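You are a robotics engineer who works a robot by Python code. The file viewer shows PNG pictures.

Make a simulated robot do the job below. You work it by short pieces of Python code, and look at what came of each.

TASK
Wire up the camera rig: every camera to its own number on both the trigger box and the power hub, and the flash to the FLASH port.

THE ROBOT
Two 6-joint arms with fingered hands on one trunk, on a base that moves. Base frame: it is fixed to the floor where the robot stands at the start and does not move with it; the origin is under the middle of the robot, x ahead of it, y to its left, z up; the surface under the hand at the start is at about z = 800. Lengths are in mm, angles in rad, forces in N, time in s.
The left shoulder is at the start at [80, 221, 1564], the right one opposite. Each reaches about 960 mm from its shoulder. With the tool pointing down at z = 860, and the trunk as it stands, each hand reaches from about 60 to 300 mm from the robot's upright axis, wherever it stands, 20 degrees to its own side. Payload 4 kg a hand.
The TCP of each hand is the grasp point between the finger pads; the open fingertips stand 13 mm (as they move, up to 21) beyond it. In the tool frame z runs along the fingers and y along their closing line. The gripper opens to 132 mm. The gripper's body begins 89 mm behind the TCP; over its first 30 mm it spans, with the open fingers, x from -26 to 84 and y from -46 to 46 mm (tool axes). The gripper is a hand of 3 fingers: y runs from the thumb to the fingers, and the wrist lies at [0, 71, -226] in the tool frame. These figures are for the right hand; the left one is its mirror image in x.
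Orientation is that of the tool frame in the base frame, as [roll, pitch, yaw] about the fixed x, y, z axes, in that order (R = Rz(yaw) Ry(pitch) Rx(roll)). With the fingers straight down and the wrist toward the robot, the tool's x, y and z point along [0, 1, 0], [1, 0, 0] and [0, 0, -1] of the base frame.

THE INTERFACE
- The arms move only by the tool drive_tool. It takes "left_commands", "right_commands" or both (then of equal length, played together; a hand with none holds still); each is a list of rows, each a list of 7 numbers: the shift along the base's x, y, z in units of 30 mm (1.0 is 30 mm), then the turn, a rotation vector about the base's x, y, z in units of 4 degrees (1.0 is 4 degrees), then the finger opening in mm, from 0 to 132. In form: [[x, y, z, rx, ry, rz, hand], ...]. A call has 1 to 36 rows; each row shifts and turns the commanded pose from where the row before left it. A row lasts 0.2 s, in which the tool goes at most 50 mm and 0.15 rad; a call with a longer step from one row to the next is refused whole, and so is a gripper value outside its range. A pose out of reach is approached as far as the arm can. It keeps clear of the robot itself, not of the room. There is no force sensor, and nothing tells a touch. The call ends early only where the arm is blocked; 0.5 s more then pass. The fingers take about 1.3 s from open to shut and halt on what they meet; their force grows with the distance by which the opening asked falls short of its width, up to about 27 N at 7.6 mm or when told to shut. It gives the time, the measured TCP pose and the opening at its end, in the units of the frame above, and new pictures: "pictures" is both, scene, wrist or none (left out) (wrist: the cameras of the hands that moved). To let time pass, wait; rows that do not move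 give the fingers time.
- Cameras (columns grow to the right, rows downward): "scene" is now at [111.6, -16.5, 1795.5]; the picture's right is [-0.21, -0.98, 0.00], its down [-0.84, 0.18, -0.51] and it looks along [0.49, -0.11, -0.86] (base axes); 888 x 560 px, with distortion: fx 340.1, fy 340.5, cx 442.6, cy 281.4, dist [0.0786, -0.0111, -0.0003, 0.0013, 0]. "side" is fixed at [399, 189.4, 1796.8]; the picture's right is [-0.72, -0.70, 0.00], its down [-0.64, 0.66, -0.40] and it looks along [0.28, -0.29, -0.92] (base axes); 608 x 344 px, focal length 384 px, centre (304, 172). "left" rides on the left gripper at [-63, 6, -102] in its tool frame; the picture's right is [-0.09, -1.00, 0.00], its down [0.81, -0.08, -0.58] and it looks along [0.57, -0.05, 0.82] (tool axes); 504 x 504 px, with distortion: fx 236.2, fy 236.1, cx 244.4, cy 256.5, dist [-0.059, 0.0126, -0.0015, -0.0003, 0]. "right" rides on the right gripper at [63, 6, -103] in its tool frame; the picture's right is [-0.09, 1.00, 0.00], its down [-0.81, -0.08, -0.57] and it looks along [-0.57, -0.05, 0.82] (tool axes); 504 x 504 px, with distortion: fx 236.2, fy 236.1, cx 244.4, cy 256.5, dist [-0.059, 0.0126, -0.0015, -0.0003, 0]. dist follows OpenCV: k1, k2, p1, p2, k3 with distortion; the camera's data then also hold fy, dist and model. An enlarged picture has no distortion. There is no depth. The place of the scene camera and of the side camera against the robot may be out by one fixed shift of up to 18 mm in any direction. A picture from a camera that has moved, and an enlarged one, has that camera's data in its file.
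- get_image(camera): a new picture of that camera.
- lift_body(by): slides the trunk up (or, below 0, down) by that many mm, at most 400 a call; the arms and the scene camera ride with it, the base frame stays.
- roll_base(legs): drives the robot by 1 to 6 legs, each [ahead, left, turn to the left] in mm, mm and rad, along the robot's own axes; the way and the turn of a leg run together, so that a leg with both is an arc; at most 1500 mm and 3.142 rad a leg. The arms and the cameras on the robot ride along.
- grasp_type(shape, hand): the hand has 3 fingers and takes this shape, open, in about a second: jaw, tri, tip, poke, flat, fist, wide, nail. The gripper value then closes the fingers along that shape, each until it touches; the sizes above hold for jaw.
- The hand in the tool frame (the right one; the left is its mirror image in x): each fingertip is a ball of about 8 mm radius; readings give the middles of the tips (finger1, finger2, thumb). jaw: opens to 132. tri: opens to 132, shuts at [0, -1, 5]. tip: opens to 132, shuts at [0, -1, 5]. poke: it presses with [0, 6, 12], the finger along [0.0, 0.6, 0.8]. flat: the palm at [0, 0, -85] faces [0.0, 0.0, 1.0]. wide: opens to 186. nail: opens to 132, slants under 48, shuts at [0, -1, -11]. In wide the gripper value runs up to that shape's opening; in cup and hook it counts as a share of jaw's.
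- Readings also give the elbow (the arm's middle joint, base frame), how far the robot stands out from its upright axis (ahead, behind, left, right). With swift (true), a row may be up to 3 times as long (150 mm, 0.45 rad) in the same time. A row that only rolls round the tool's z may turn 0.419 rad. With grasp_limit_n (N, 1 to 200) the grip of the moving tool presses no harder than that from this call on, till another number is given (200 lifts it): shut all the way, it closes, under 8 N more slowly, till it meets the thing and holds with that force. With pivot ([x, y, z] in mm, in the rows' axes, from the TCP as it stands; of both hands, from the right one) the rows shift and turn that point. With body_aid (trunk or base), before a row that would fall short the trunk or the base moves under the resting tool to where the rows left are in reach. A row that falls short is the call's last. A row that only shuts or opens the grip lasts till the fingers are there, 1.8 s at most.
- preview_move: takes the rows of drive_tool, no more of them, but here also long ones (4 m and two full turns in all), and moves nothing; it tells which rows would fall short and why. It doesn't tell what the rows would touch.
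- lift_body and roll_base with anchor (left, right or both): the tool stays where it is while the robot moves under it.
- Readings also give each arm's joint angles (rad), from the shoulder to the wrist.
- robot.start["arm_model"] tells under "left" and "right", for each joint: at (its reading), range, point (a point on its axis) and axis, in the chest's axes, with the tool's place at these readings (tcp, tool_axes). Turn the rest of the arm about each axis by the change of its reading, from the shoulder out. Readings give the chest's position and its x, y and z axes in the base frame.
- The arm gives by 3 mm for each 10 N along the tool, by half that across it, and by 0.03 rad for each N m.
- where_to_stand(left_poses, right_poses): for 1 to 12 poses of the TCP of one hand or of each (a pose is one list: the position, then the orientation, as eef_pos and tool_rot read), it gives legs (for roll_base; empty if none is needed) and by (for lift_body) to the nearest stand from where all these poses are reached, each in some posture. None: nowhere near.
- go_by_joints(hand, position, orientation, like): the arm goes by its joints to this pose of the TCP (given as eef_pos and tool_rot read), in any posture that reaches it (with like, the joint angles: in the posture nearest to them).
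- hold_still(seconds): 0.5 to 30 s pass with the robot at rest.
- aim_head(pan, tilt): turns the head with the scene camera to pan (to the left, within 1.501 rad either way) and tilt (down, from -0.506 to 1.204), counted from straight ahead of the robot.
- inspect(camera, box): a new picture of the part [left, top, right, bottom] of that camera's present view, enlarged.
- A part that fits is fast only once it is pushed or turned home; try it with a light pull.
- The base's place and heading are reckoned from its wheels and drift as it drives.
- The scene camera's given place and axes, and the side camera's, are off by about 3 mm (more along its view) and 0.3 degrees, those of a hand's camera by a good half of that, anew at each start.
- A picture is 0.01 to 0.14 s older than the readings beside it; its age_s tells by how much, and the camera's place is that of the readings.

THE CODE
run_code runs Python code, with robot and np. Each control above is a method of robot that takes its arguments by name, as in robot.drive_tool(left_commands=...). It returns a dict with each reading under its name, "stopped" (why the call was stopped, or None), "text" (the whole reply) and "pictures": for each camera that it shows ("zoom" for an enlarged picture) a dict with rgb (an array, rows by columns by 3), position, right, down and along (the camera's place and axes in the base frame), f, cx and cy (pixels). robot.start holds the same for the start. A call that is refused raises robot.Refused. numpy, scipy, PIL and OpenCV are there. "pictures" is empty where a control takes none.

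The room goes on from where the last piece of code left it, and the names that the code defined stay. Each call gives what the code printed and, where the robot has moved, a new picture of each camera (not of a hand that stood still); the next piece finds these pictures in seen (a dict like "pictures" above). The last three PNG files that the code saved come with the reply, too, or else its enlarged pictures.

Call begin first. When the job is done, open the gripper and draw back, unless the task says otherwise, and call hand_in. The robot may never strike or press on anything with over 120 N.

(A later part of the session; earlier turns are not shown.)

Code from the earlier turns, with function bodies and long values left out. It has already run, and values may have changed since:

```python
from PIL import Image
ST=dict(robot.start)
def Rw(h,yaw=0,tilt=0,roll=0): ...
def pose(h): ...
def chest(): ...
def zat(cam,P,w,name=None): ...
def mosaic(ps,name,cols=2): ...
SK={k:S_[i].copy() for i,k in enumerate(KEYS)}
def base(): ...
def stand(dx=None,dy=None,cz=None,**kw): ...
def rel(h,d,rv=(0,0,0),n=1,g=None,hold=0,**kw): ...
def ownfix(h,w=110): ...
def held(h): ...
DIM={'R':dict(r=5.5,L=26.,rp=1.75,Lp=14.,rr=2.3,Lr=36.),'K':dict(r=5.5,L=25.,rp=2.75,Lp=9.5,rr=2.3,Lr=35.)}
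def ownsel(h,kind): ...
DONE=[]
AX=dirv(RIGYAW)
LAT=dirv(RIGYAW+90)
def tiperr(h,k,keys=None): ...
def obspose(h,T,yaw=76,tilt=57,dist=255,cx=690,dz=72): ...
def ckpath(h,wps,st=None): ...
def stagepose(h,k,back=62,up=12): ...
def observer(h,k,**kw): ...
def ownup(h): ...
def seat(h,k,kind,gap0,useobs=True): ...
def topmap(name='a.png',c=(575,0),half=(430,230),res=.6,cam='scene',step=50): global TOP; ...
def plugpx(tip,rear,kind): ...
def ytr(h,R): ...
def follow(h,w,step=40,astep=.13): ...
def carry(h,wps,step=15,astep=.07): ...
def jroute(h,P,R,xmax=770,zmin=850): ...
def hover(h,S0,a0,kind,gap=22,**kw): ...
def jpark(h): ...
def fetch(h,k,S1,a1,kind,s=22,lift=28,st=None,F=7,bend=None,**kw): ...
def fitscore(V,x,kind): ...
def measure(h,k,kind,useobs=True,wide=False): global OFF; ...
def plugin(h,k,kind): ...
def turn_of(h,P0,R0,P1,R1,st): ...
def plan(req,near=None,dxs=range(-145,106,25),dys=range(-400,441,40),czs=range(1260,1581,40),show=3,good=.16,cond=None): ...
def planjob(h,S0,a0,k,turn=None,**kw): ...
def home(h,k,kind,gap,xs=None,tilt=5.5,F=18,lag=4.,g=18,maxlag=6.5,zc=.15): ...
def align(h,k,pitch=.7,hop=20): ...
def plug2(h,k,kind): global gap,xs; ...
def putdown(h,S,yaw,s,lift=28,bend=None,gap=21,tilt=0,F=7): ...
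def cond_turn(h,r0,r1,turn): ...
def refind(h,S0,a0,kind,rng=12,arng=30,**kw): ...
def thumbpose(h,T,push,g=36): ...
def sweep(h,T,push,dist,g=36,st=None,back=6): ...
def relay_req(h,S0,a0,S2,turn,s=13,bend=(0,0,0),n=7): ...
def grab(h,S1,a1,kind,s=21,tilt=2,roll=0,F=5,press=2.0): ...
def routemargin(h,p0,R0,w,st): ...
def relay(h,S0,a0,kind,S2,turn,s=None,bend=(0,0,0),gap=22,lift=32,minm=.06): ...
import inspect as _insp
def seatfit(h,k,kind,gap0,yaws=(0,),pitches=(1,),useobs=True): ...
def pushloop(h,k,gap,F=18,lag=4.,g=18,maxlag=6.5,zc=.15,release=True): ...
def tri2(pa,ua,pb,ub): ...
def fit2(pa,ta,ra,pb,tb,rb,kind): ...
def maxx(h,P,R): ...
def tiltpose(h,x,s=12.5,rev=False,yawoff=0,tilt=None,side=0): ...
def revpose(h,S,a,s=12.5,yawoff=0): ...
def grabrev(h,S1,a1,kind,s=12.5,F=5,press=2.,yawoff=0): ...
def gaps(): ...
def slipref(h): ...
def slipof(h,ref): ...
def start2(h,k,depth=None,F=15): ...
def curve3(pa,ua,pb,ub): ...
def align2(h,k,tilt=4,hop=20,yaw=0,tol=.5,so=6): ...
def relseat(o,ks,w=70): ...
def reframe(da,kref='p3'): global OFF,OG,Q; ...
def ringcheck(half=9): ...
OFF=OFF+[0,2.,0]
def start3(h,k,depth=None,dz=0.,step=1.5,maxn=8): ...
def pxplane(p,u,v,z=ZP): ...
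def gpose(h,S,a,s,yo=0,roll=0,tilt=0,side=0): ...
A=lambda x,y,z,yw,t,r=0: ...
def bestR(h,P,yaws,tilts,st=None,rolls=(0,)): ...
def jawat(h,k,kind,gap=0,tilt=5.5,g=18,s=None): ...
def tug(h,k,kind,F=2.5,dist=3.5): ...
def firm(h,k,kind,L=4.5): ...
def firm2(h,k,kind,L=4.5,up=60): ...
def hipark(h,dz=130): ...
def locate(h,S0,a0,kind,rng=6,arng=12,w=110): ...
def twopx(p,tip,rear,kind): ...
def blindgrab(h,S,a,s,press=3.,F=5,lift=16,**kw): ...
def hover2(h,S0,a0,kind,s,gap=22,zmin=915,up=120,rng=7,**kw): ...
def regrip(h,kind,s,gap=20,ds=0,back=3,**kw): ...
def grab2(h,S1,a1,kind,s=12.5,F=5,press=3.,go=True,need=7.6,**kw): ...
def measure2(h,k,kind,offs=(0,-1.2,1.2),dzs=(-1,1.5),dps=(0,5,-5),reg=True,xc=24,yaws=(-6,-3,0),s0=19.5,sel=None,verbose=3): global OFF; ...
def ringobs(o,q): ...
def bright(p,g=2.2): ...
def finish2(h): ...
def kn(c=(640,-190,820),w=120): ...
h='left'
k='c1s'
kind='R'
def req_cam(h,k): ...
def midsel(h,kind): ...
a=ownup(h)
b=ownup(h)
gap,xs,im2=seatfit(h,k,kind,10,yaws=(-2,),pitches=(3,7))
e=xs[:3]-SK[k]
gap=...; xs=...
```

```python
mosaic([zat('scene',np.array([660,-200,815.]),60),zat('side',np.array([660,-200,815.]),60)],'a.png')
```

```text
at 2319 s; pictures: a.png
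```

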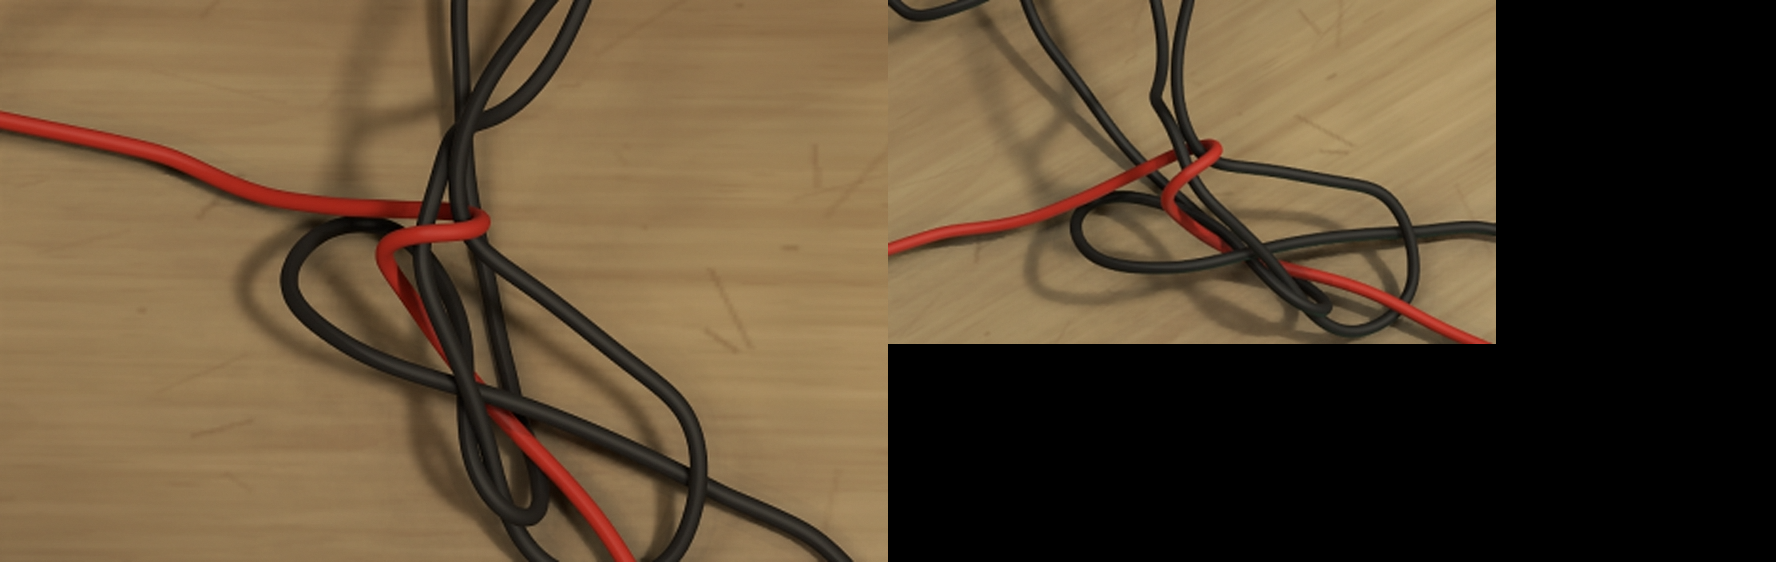

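```python
h='left'; kind='R'; k='c4s'
S0,a0=plugpx((1209,654),(1220,573),kind); print(S0,a0,DIM)
P,R=gpose(h,S0,a0,14,tilt=1.5)
plan([(h,P,R),(h,P+[0,0,100],R)])
plan([(h,P,R),(h,P+[0,0,100],R),(h,np.array([520,-120,850.]),Rw(h,130,0)),(h,np.array([620,20,870.]),Rw(h,80,0))])
plan(req_cam(h,k)); plan(req_cam('right',k))
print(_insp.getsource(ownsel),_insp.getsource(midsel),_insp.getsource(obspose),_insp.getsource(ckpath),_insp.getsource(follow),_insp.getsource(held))
```

```text
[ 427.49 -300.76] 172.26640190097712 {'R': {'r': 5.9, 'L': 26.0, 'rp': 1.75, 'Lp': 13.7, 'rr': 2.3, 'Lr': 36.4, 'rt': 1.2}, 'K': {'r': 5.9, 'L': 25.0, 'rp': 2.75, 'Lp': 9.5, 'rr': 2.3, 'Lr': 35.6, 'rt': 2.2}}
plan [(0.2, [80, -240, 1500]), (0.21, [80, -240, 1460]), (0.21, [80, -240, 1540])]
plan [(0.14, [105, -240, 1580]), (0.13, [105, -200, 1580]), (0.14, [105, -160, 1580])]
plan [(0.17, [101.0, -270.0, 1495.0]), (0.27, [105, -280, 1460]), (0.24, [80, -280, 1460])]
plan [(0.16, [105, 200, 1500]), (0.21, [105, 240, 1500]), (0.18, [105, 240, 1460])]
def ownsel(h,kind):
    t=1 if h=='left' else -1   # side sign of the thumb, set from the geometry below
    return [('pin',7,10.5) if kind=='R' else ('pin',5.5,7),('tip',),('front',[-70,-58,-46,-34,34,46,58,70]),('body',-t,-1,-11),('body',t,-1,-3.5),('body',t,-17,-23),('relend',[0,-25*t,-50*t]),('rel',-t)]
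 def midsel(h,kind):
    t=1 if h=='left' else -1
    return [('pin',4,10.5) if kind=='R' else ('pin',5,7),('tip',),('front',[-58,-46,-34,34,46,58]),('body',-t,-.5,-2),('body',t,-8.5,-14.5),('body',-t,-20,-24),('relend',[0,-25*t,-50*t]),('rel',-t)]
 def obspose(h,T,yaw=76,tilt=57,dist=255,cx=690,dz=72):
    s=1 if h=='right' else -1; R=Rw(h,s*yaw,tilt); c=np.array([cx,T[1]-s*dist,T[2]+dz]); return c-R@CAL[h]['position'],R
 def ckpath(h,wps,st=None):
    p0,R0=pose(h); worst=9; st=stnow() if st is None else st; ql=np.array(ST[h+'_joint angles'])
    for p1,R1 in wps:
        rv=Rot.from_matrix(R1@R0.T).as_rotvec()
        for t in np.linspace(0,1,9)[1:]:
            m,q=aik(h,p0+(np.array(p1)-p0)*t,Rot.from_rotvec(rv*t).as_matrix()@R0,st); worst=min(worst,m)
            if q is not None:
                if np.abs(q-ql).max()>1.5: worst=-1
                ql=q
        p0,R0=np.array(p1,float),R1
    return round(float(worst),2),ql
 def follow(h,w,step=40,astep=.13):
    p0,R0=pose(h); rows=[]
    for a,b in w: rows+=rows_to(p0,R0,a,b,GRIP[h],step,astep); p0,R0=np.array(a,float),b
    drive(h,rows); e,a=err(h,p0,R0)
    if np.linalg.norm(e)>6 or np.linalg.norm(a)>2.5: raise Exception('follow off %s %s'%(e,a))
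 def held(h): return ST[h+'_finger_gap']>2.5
at 2319 s; pictures: none, as the robot has not moved
```

```python
stand(101,-245,1570)
S1,a1,im=hover2(h,S0,a0,kind,14,gap=20,up=110,tilt=1.5)
```

```text
base [ 100.8  -246.85    0.  ] chest [ 103.97 -243.4  1569.1 ]
path 0.13 [-0.63  0.01  0.    1.15  0.8  -0.97  1.66]
found [ 426.83 -297.73  806.1 ] 171.7 0.96 edges [0.93]
at 2339 s; pictures: scene, right, left, side, a.png
```

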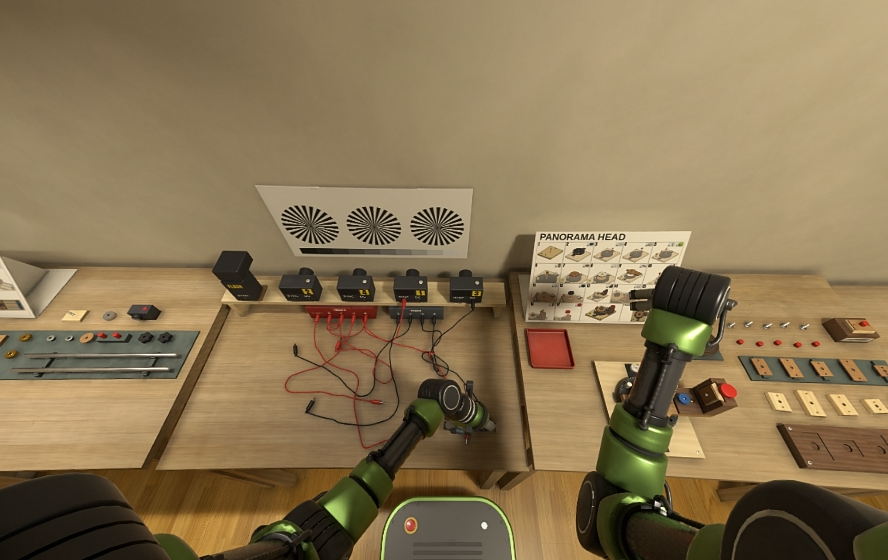

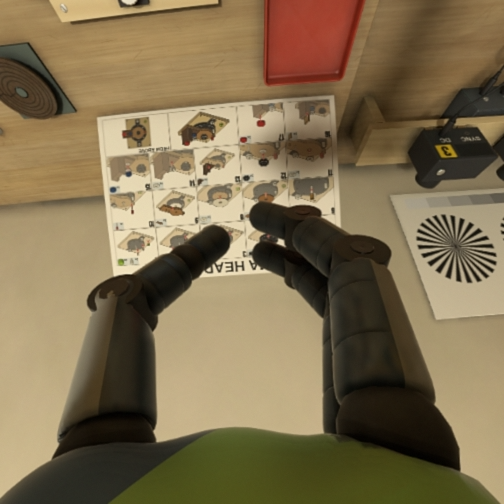

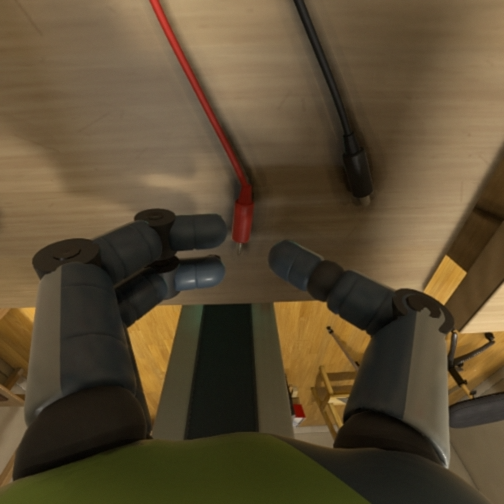

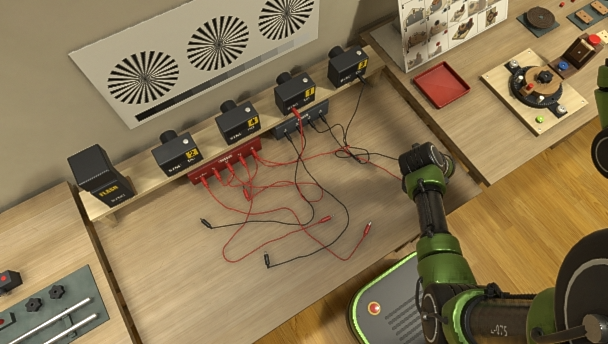

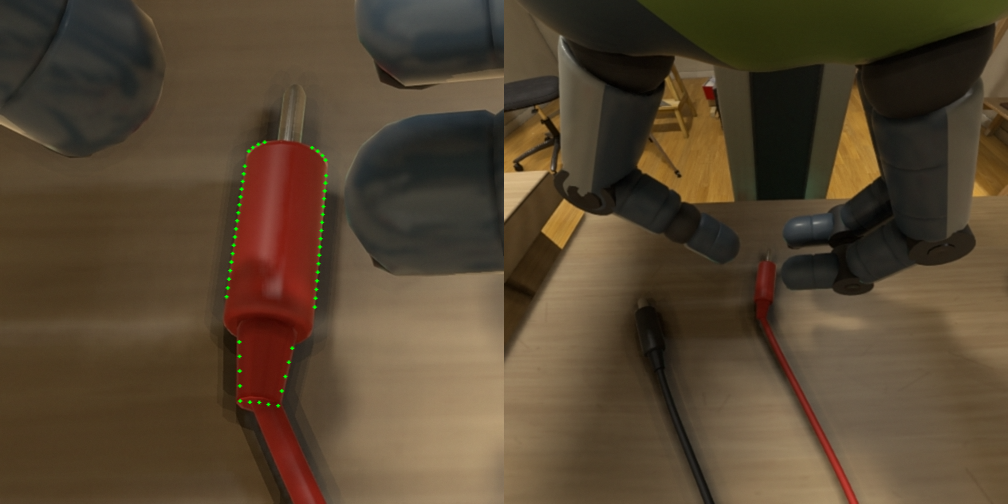

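```python
gi=grab2(h,S1,a1,kind,s=14.5,tilt=1.5,press=3.2,F=6); mosaic(gi,'a.png',3)
```

```text
grab [ 426.86 -297.38  806.1 ] 171.5 0.96 0.99 [ -0.57   1.97 -12.16]
grab [ 427.97 -298.2   806.1 ] 171.4 0.93 0.97 [ 0.11  0.04 -6.68]
down [ 439.63 -300.09  797.3 ]
shut [ 439.77 -301.09  796.7 ] 10.6
gap 8.2
at 2345 s; pictures: scene, left, side, a.png
```

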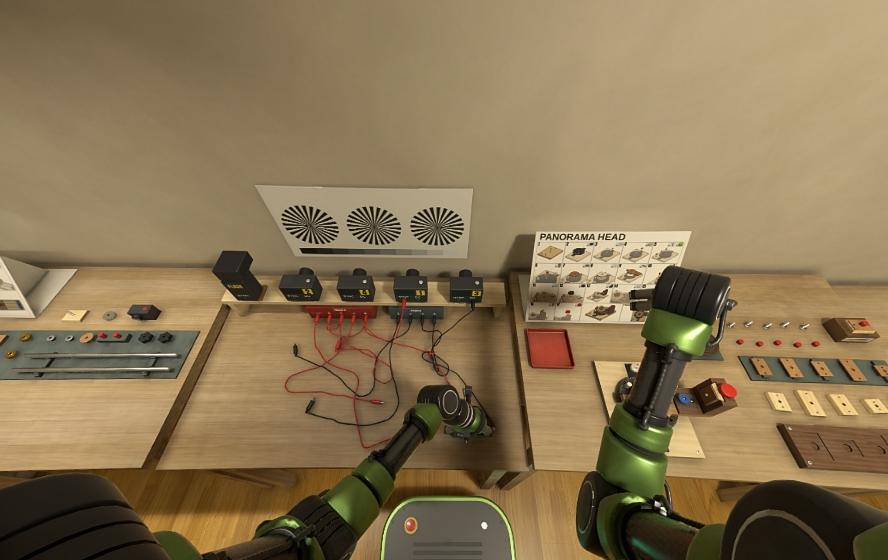

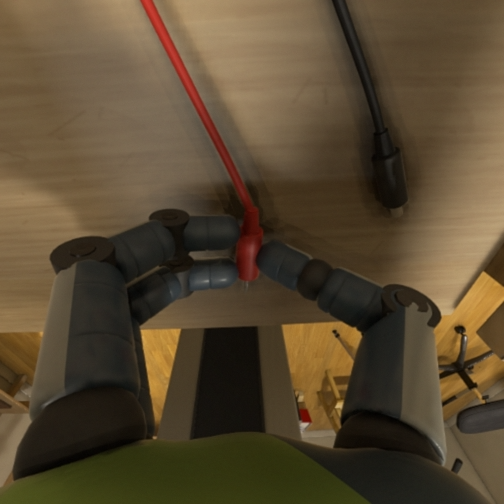

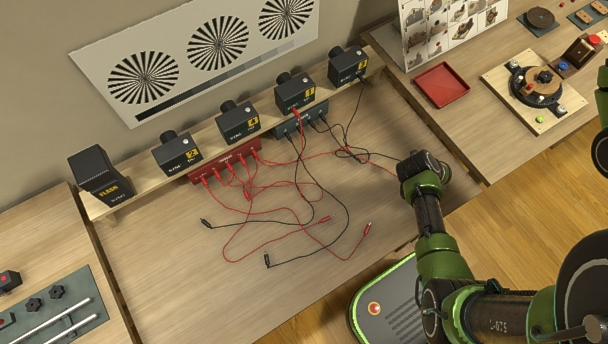

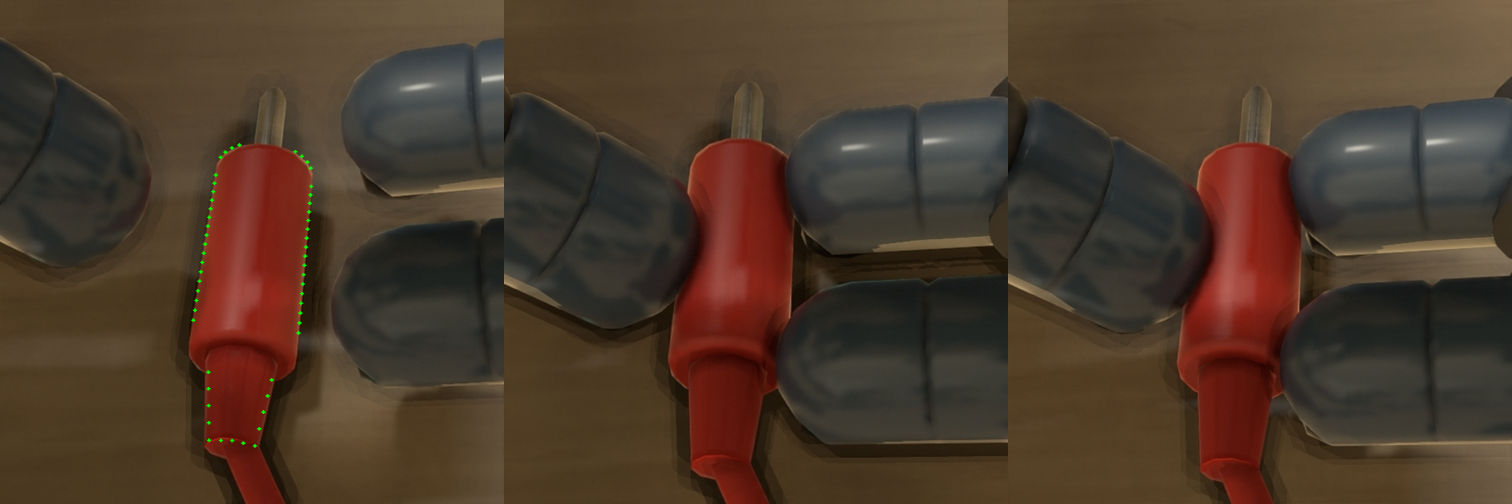

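```python
w=[A(445,-240,840,180,0),A(460,-150,860,165,0),A(500,-80,870,140,0),A(560,-25,880,115,0)]
print(ckpath(h,w)); carry(h,w); rel(h,[0,0,0],hold=2)
mosaic([zat('scene',np.array([650,-180,815.]),90),kn((650,-170,820),90),ownfix(h)],'a.png',3)
```

```text
(-0.03, array([ 0.07,  0.21,  0.  ,  1.17,  0.26, -2.03,  0.41]))
carried to [562.37 -24.96 877.3 ] 8.3
at 2354 s; pictures: scene, left, side
```

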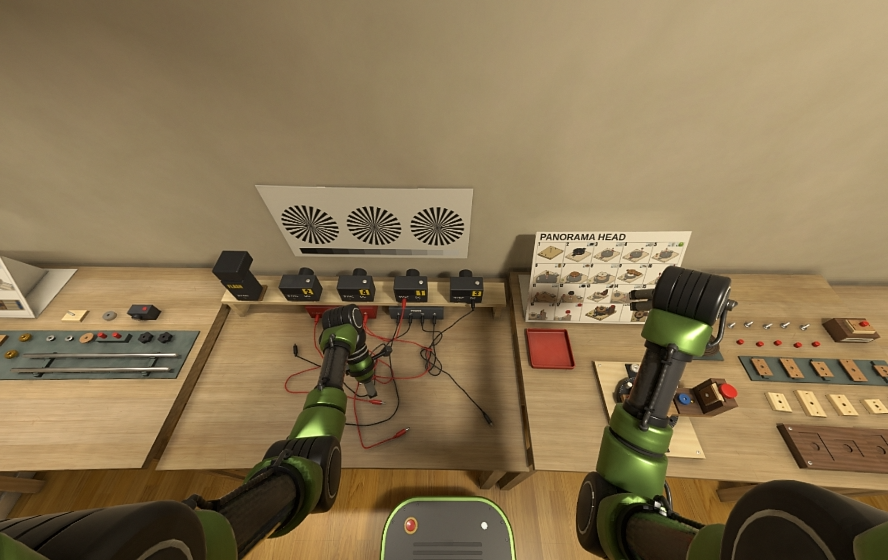

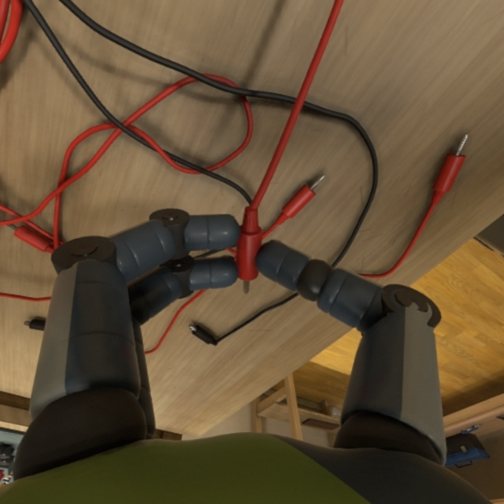

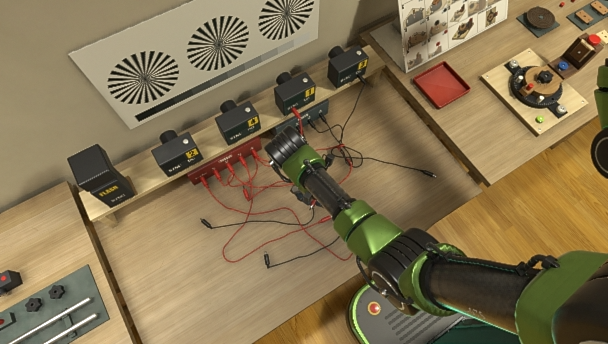

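```python
mosaic([zat('scene',np.array([650,-180,815.]),80),kn((650,-170,820),90),ownfix(h)],'b.png',3)
```

```text
at 2354 s; pictures: none, as the robot has not moved
```

```python
import os
print(os.getcwd(), [(f,os.path.getsize(f),os.path.getmtime(f)) for f in os.listdir('.') if f.endswith('.png')][:20])
print(Image.open('b.png').size)
mosaic([zat('scene',np.array([650,-180,815.]),80),kn((650,-170,820),90)],'c.png',2)
```

```text
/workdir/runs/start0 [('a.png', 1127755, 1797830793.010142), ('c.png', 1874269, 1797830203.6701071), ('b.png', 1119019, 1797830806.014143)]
(2664, 562)
at 2354 s; pictures: c.png
```

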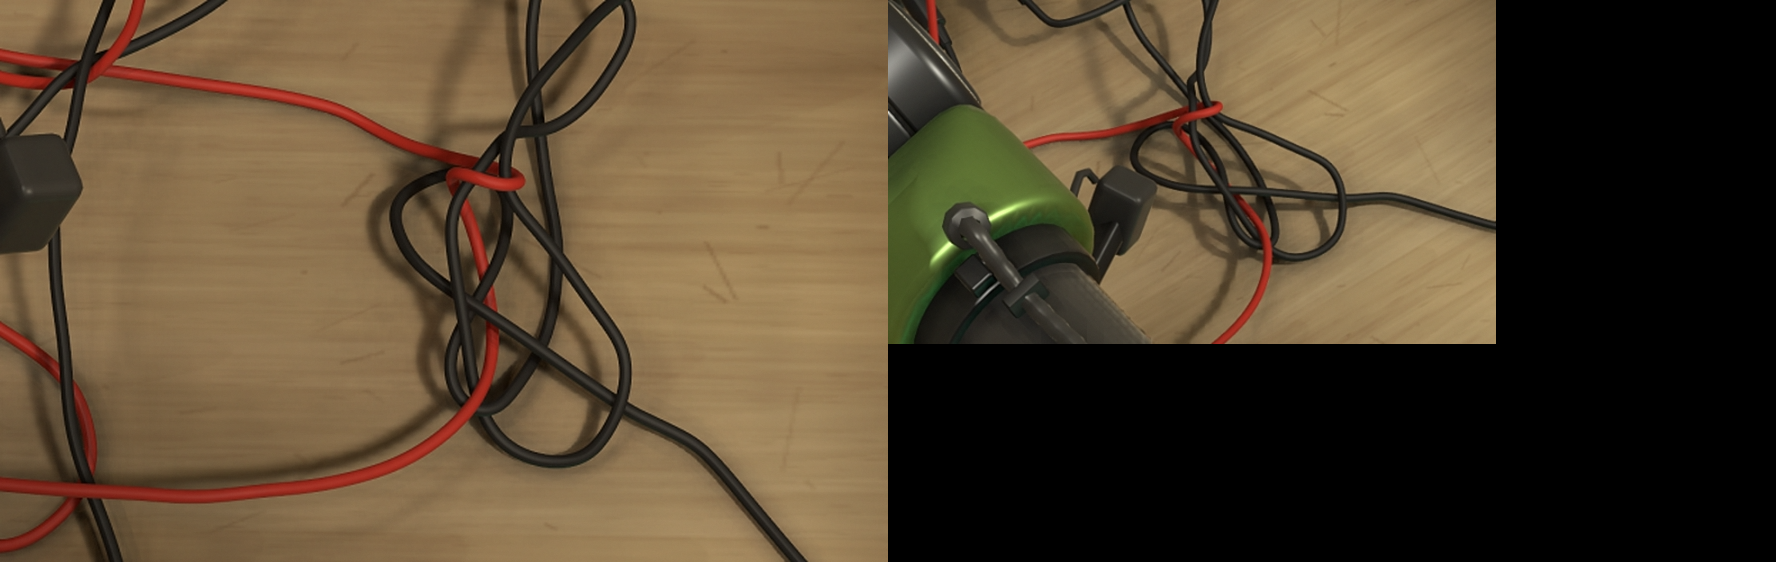

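```python
for t in (0,10,20):
  for r in (0,-10,-20,10):
    w=[A(600,5,880,100,t*.5,r),A(630,35,885,90,t,r)]; print(t,r,ckpath(h,w))
```

```text
0 0 (-0.02, array([ 0.12,  0.49,  0.  ,  0.76, -0.08, -1.95, -0.12]))
0 -10 (-0.01, array([ 0.13,  0.32,  0.  ,  1.05, -0.07, -1.9 , -0.13]))
0 -20 (0.01, array([ 0.14,  0.19,  0.  ,  1.24, -0.05, -1.78, -0.14]))
0 10 (-0.26, array([ 0.1 ,  0.7 ,  0.  ,  0.32,  0.01, -1.89,  0.01]))
10 0 (-0.02, array([ 0.04,  0.49,  0.  ,  0.76, -0.17, -1.94,  0.02]))
10 -10 (-0.01, array([ 0.05,  0.32,  0.  ,  1.05, -0.16, -1.89,  0.02]))
10 -20 (0.01, array([ 0.05,  0.19,  0.  ,  1.24, -0.15, -1.78,  0.03]))
10 10 (-0.26, array([ 0.05,  0.67,  0.  ,  0.37, -0.02, -1.92,  0.11]))
20 0 (-0.02, array([-0.03,  0.51,  0.  ,  0.69, -0.26, -1.92,  0.16]))
20 -10 (-0.01, array([-0.03,  0.34,  0.  ,  0.99, -0.26, -1.88,  0.18]))
20 -20 (0.01, array([-0.04,  0.21,  0.  ,  1.19, -0.26, -1.77,  0.21]))
20 10 (-0.28, array([ 0.01,  0.68,  0.  ,  0.33, -0.05, -1.91,  0.2 ]))
at 2354 s; pictures: none, as the robot has not moved
```

```python
w=[A(595,5,875,100,0,-12),A(620,35,875,90,0,-12)]; ref=ownfix(h)
carry(h,w,step=10); rel(h,[0,0,0],hold=2)
mosaic([zat('scene',np.array([660,-180,815.]),90),ref,ownfix(h)],'a.png',2)
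```

```text
carried to [619.93  35.53 873.4 ] 8.6
at 2359 s; pictures: scene, left, side, a.png
```

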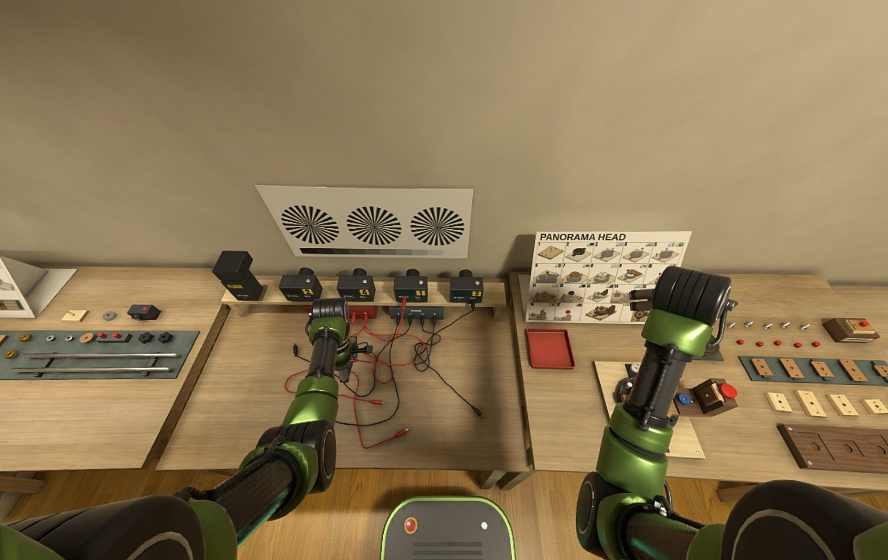

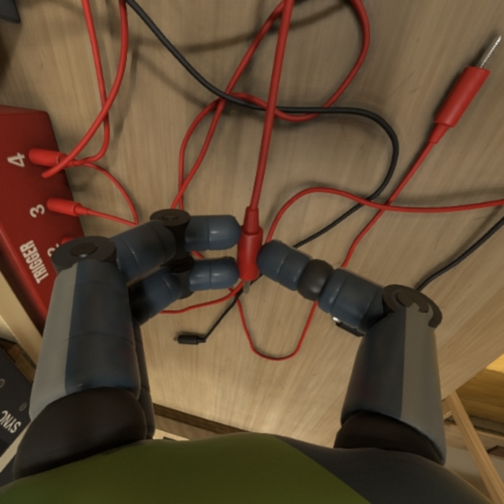

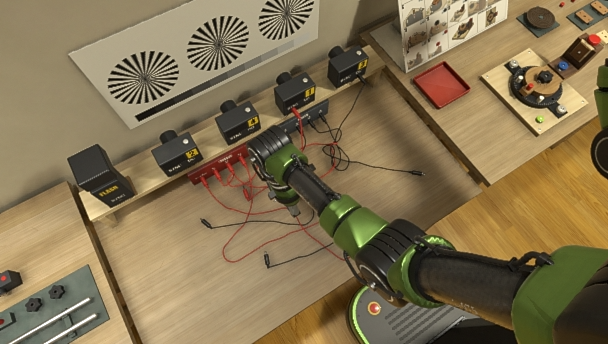

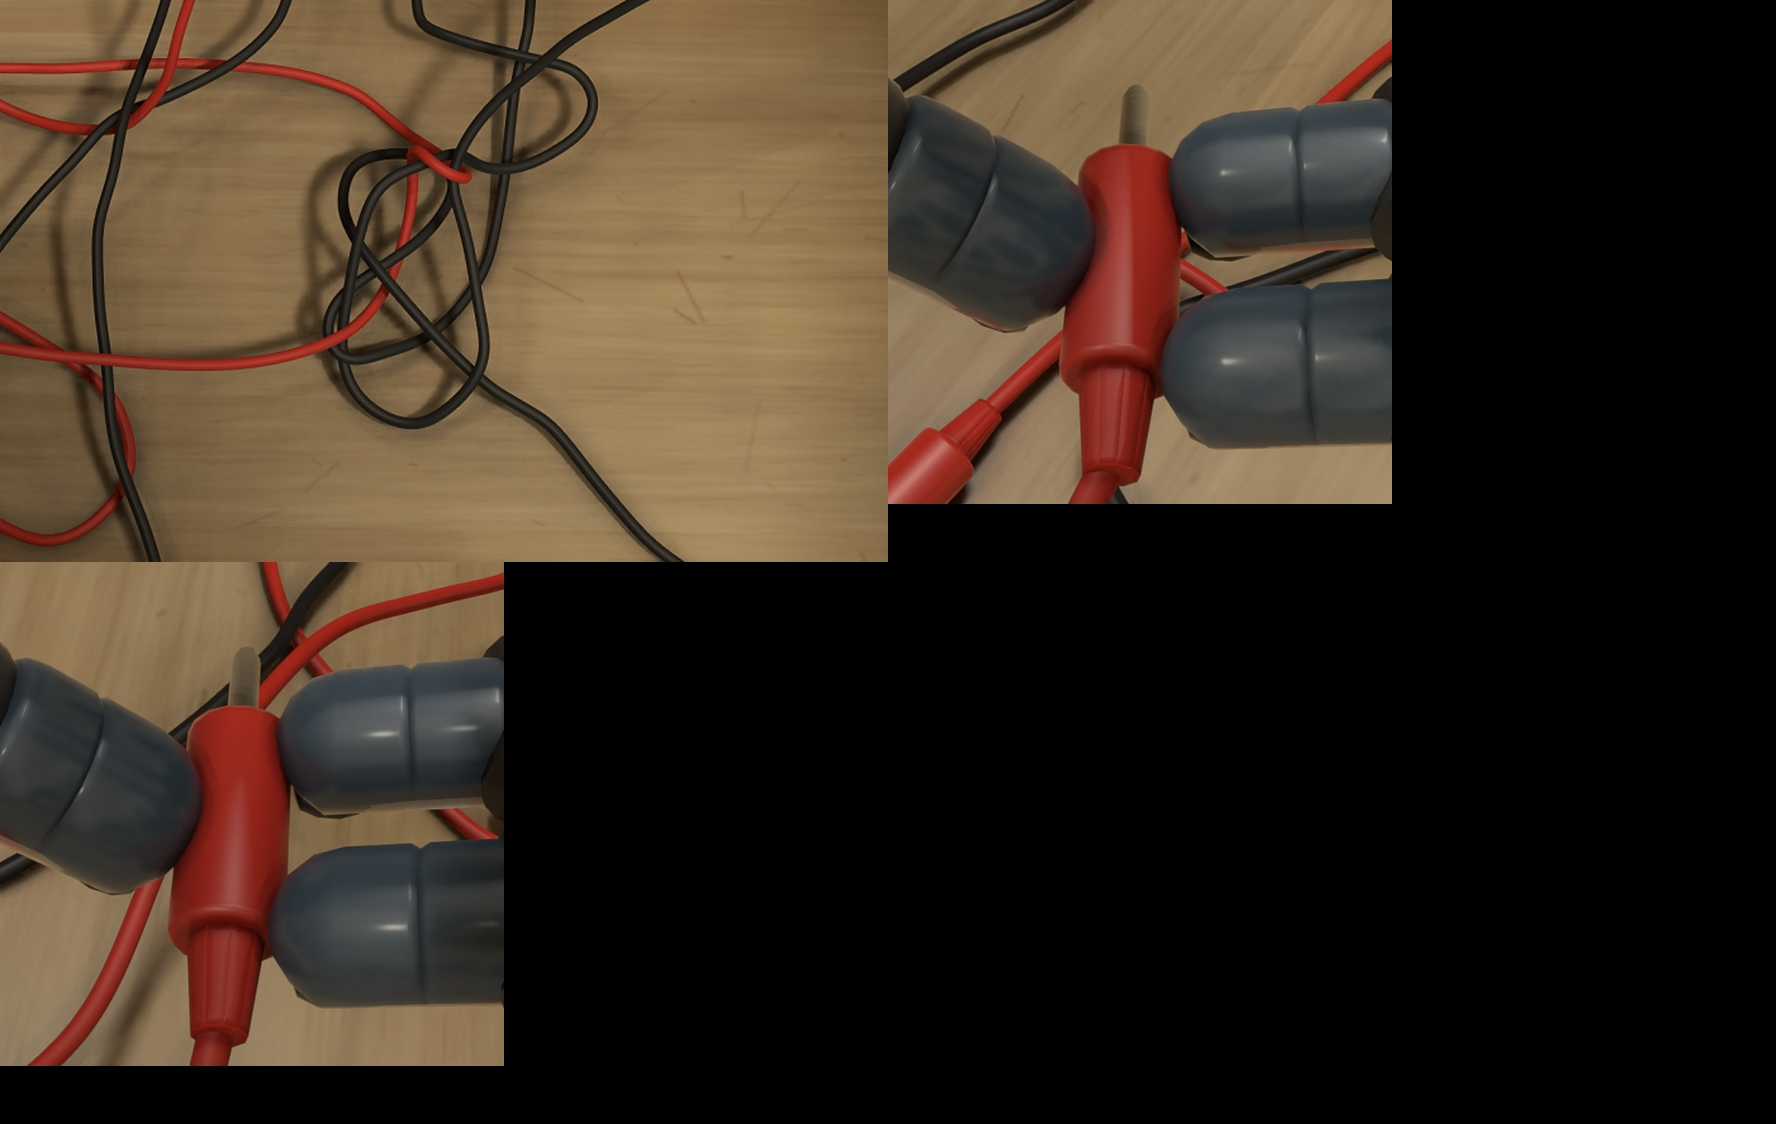

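```python
ims=[]
for a_ in [A(640,68,880,82,0,-12),A(660,100,885,75,0,-12)]:
    print(ckpath(h,[a_])[0]); carry(h,[a_],step=8); rel(h,[0,0,0],hold=2); ims+=[zat('scene',np.array([690,-170,815.]),110),ownfix(h)]
mosaic(ims,'a.png',2)
```

```text
0.16
carried to [640.99  66.16 880.4 ] 8.0
0.2
carried to [659.47 101.52 884.4 ] 8.0
at 2363 s; pictures: scene, left, side, a.png
```

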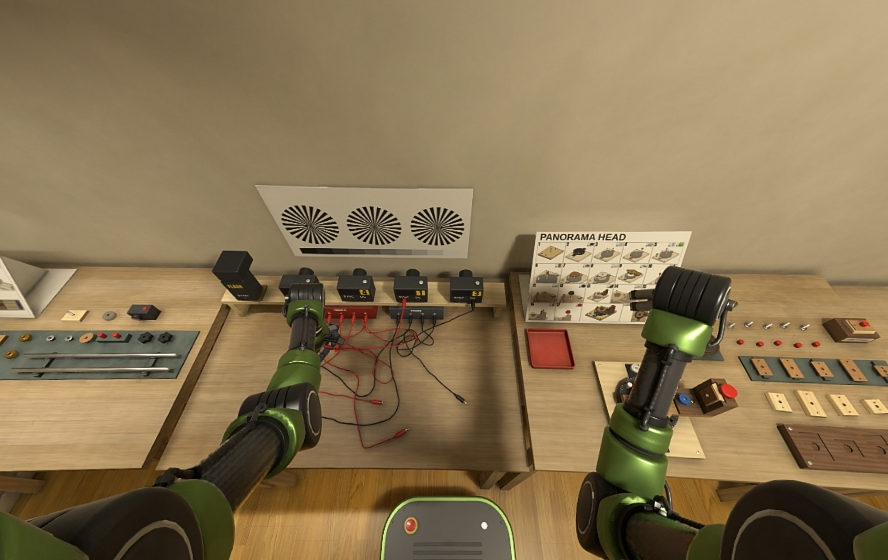

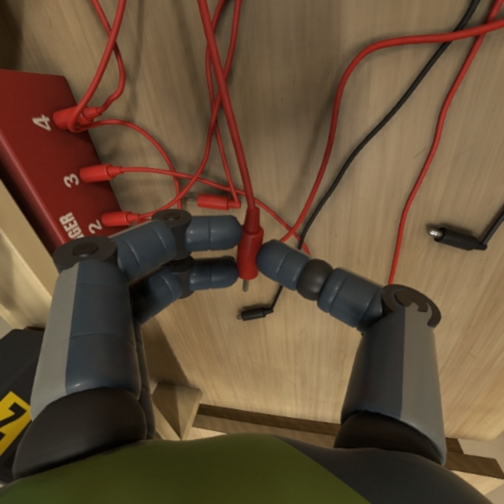

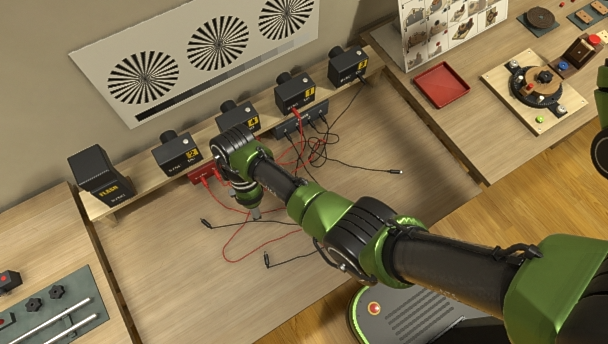

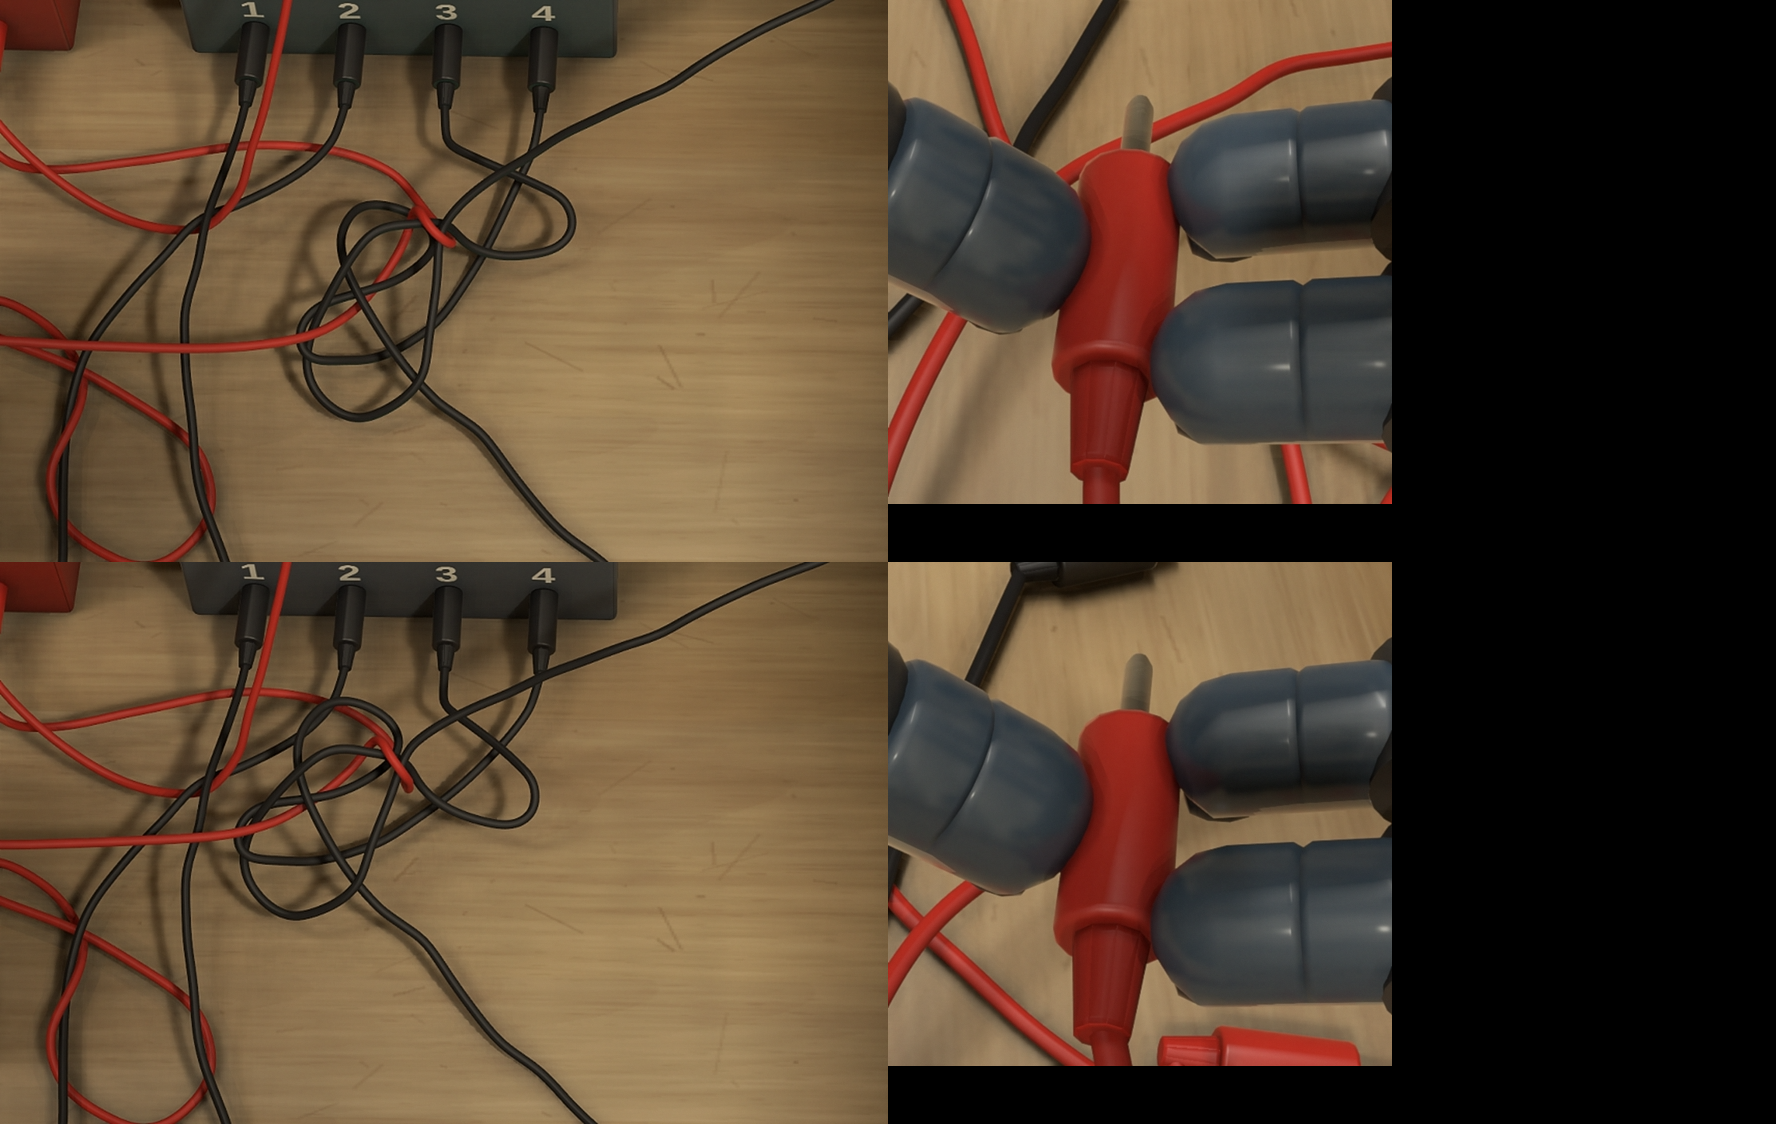

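```python
w=[A(680,85,895,50,0,-6),A(695,65,910,20,2,0)]; print(ckpath(h,w)); carry(h,w,step=10)
st,m=plan(req_cam(h,k)+[(h,*pose(h))],good=.2)
```

```text
(0.17, array([ 0.04,  0.48,  0.  ,  0.85, -0.67, -1.56, -1.16]))
carried to [694.71  65.73 909.3 ] 8.0
plan [(0.2, [105, -200, 1500]), (0.21, [105, -280, 1460]), (0.24, [80, -280, 1460])]
at 2367 s; pictures: scene, left, side
```

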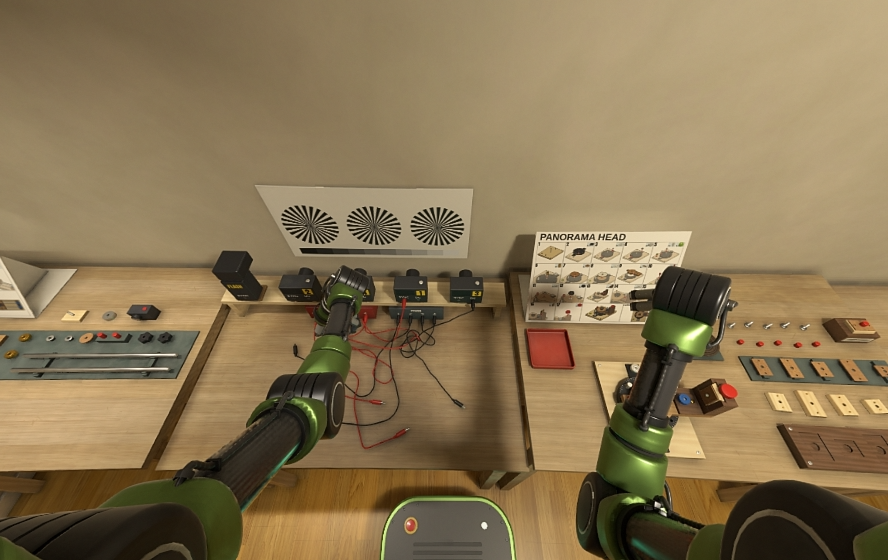

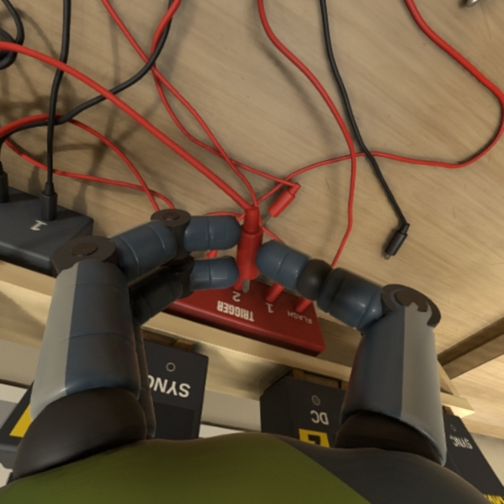

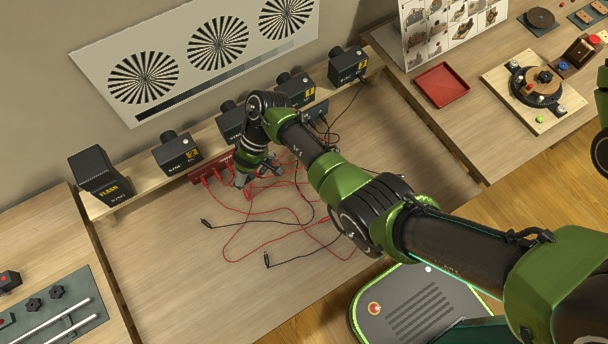

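```python
stand(None,None,1480,anchor='left'); print(pose(h)[0],ST[h+'_finger_gap'])
P,R=stagepose(h,k,up=4,back=30); y0,t0,r0=ytr(h,R); print(P,y0,t0,r0)
carry(h,[(P,Rw(h,-11,3,r0))],step=10); observer(h,k,dz=80,cx=700)
ims=measure2(h,k,kind,s0=14,xc=21,yaws=(-6,-3,0),sel=midsel(h,kind)); mosaic(ims,'a.png',2); print(tiperr(h,k)[:2])
```

```text
base [ 100.85 -247.04    0.  ] chest [ 104.82 -247.31 1484.1 ]
[694.81  65.34 909.  ] 8.0
[735.5   56.73 923.94] -3.301851199993689 3.0000000000000004 0.0
carried to [735.2   56.21 923.2 ] 7.4
obs path 0.2
reg [-2.55  2.52  0.44] ['c4s', 'c4d', 'c2d'] [-2.23  2.48  0.54] ['c4s', 'c4d']
in hand [14.41 -0.5  -6.83] tip [28.11 -0.96 -6.76] [-9.03  2.39] q 0.84 [0.89 0.85] 0
in hand [14.51 -0.5  -6.75] tip [28.2  -0.96 -6.71] [-8.99  2.52] q 0.81 [0.89 0.86] 0
in hand [14.48 -0.5  -6.77] tip [28.18 -0.96 -6.72] [-8.99  2.46] q 0.79 [0.89 0.86] 0
(array([-38.06,  -3.29,   4.57]), array([-9.03,  2.39]))
at 2377 s; pictures: scene, right, left, side, a.png
```

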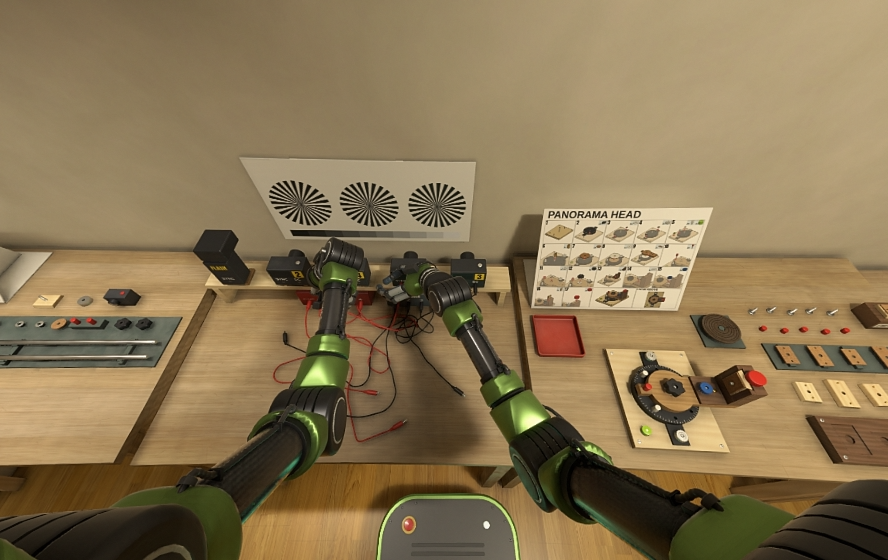

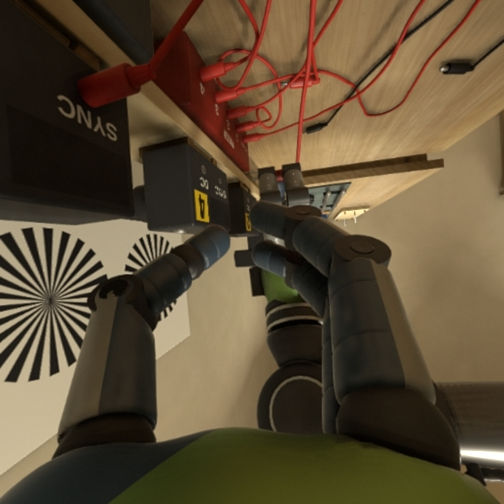

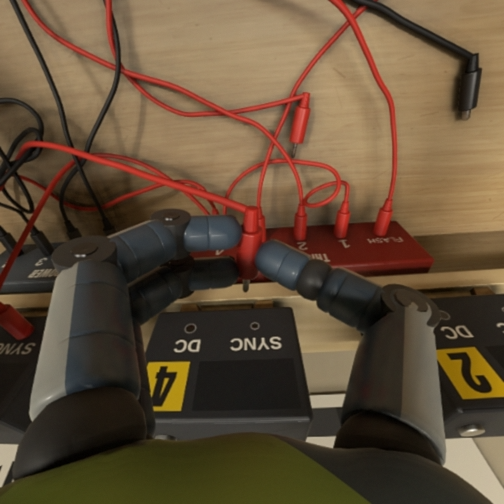

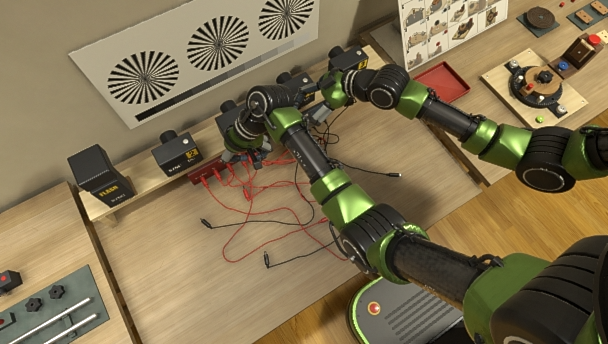

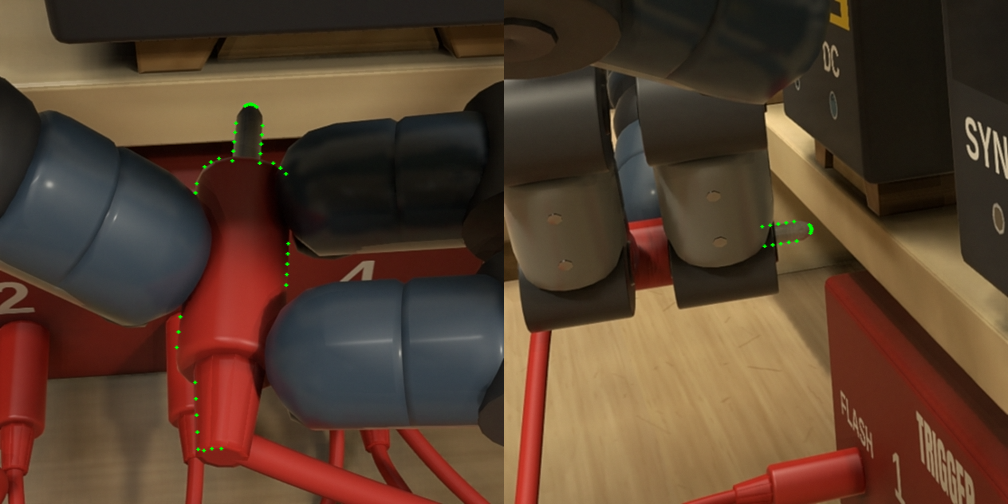

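```python
r=align2(h,k,tilt=3,hop=0); print(tiperr(h,k)[:2])
dp,sl,lag,ims=start3(h,k,depth=4.4,dz=.1); mosaic(ims+[zat('right',SK[k]-OFF-10*AX,70)],'a.png',2)
```

```text
align [-38.05  -3.3    4.56] [-9.03  2.39] [-0.04 -0.32  8.23] hand [-2.7  3.  -0. ]
servo [-9.18 -0.    0.13] [-0.93  2.77] ['c4s']
servo [-5.63 -0.81  0.92] [-1.   2.8] ['c4s']
servo [-5.54 -0.76  0.93] [-1.    2.81] ['c4s']
servo [-5.28  0.79 -0.43] [-1.    2.78] ['c4s']
servo [-6.35  0.    0.84] [-0.99  2.75] ['c4s']
servo [-5.64 -0.52 -1.08] [-0.97  2.83] ['c4s']
servo [-5.7   0.03  0.04] [-0.97  2.79] ['c4s']
(array([-5.7 ,  0.02,  0.04]), array([-0.97,  2.79]))
depth/slip/lag 1.3/s0.0/l0.2 2.0/s0.0/l1.0 4.1/s0.0/l0.4 3.5/s0.3/l2.0 4.2/s0.8/l2.2 4.0/s5.1/l-0.7 gap 6.6
at 2395 s; pictures: scene, left, side, a.png
```

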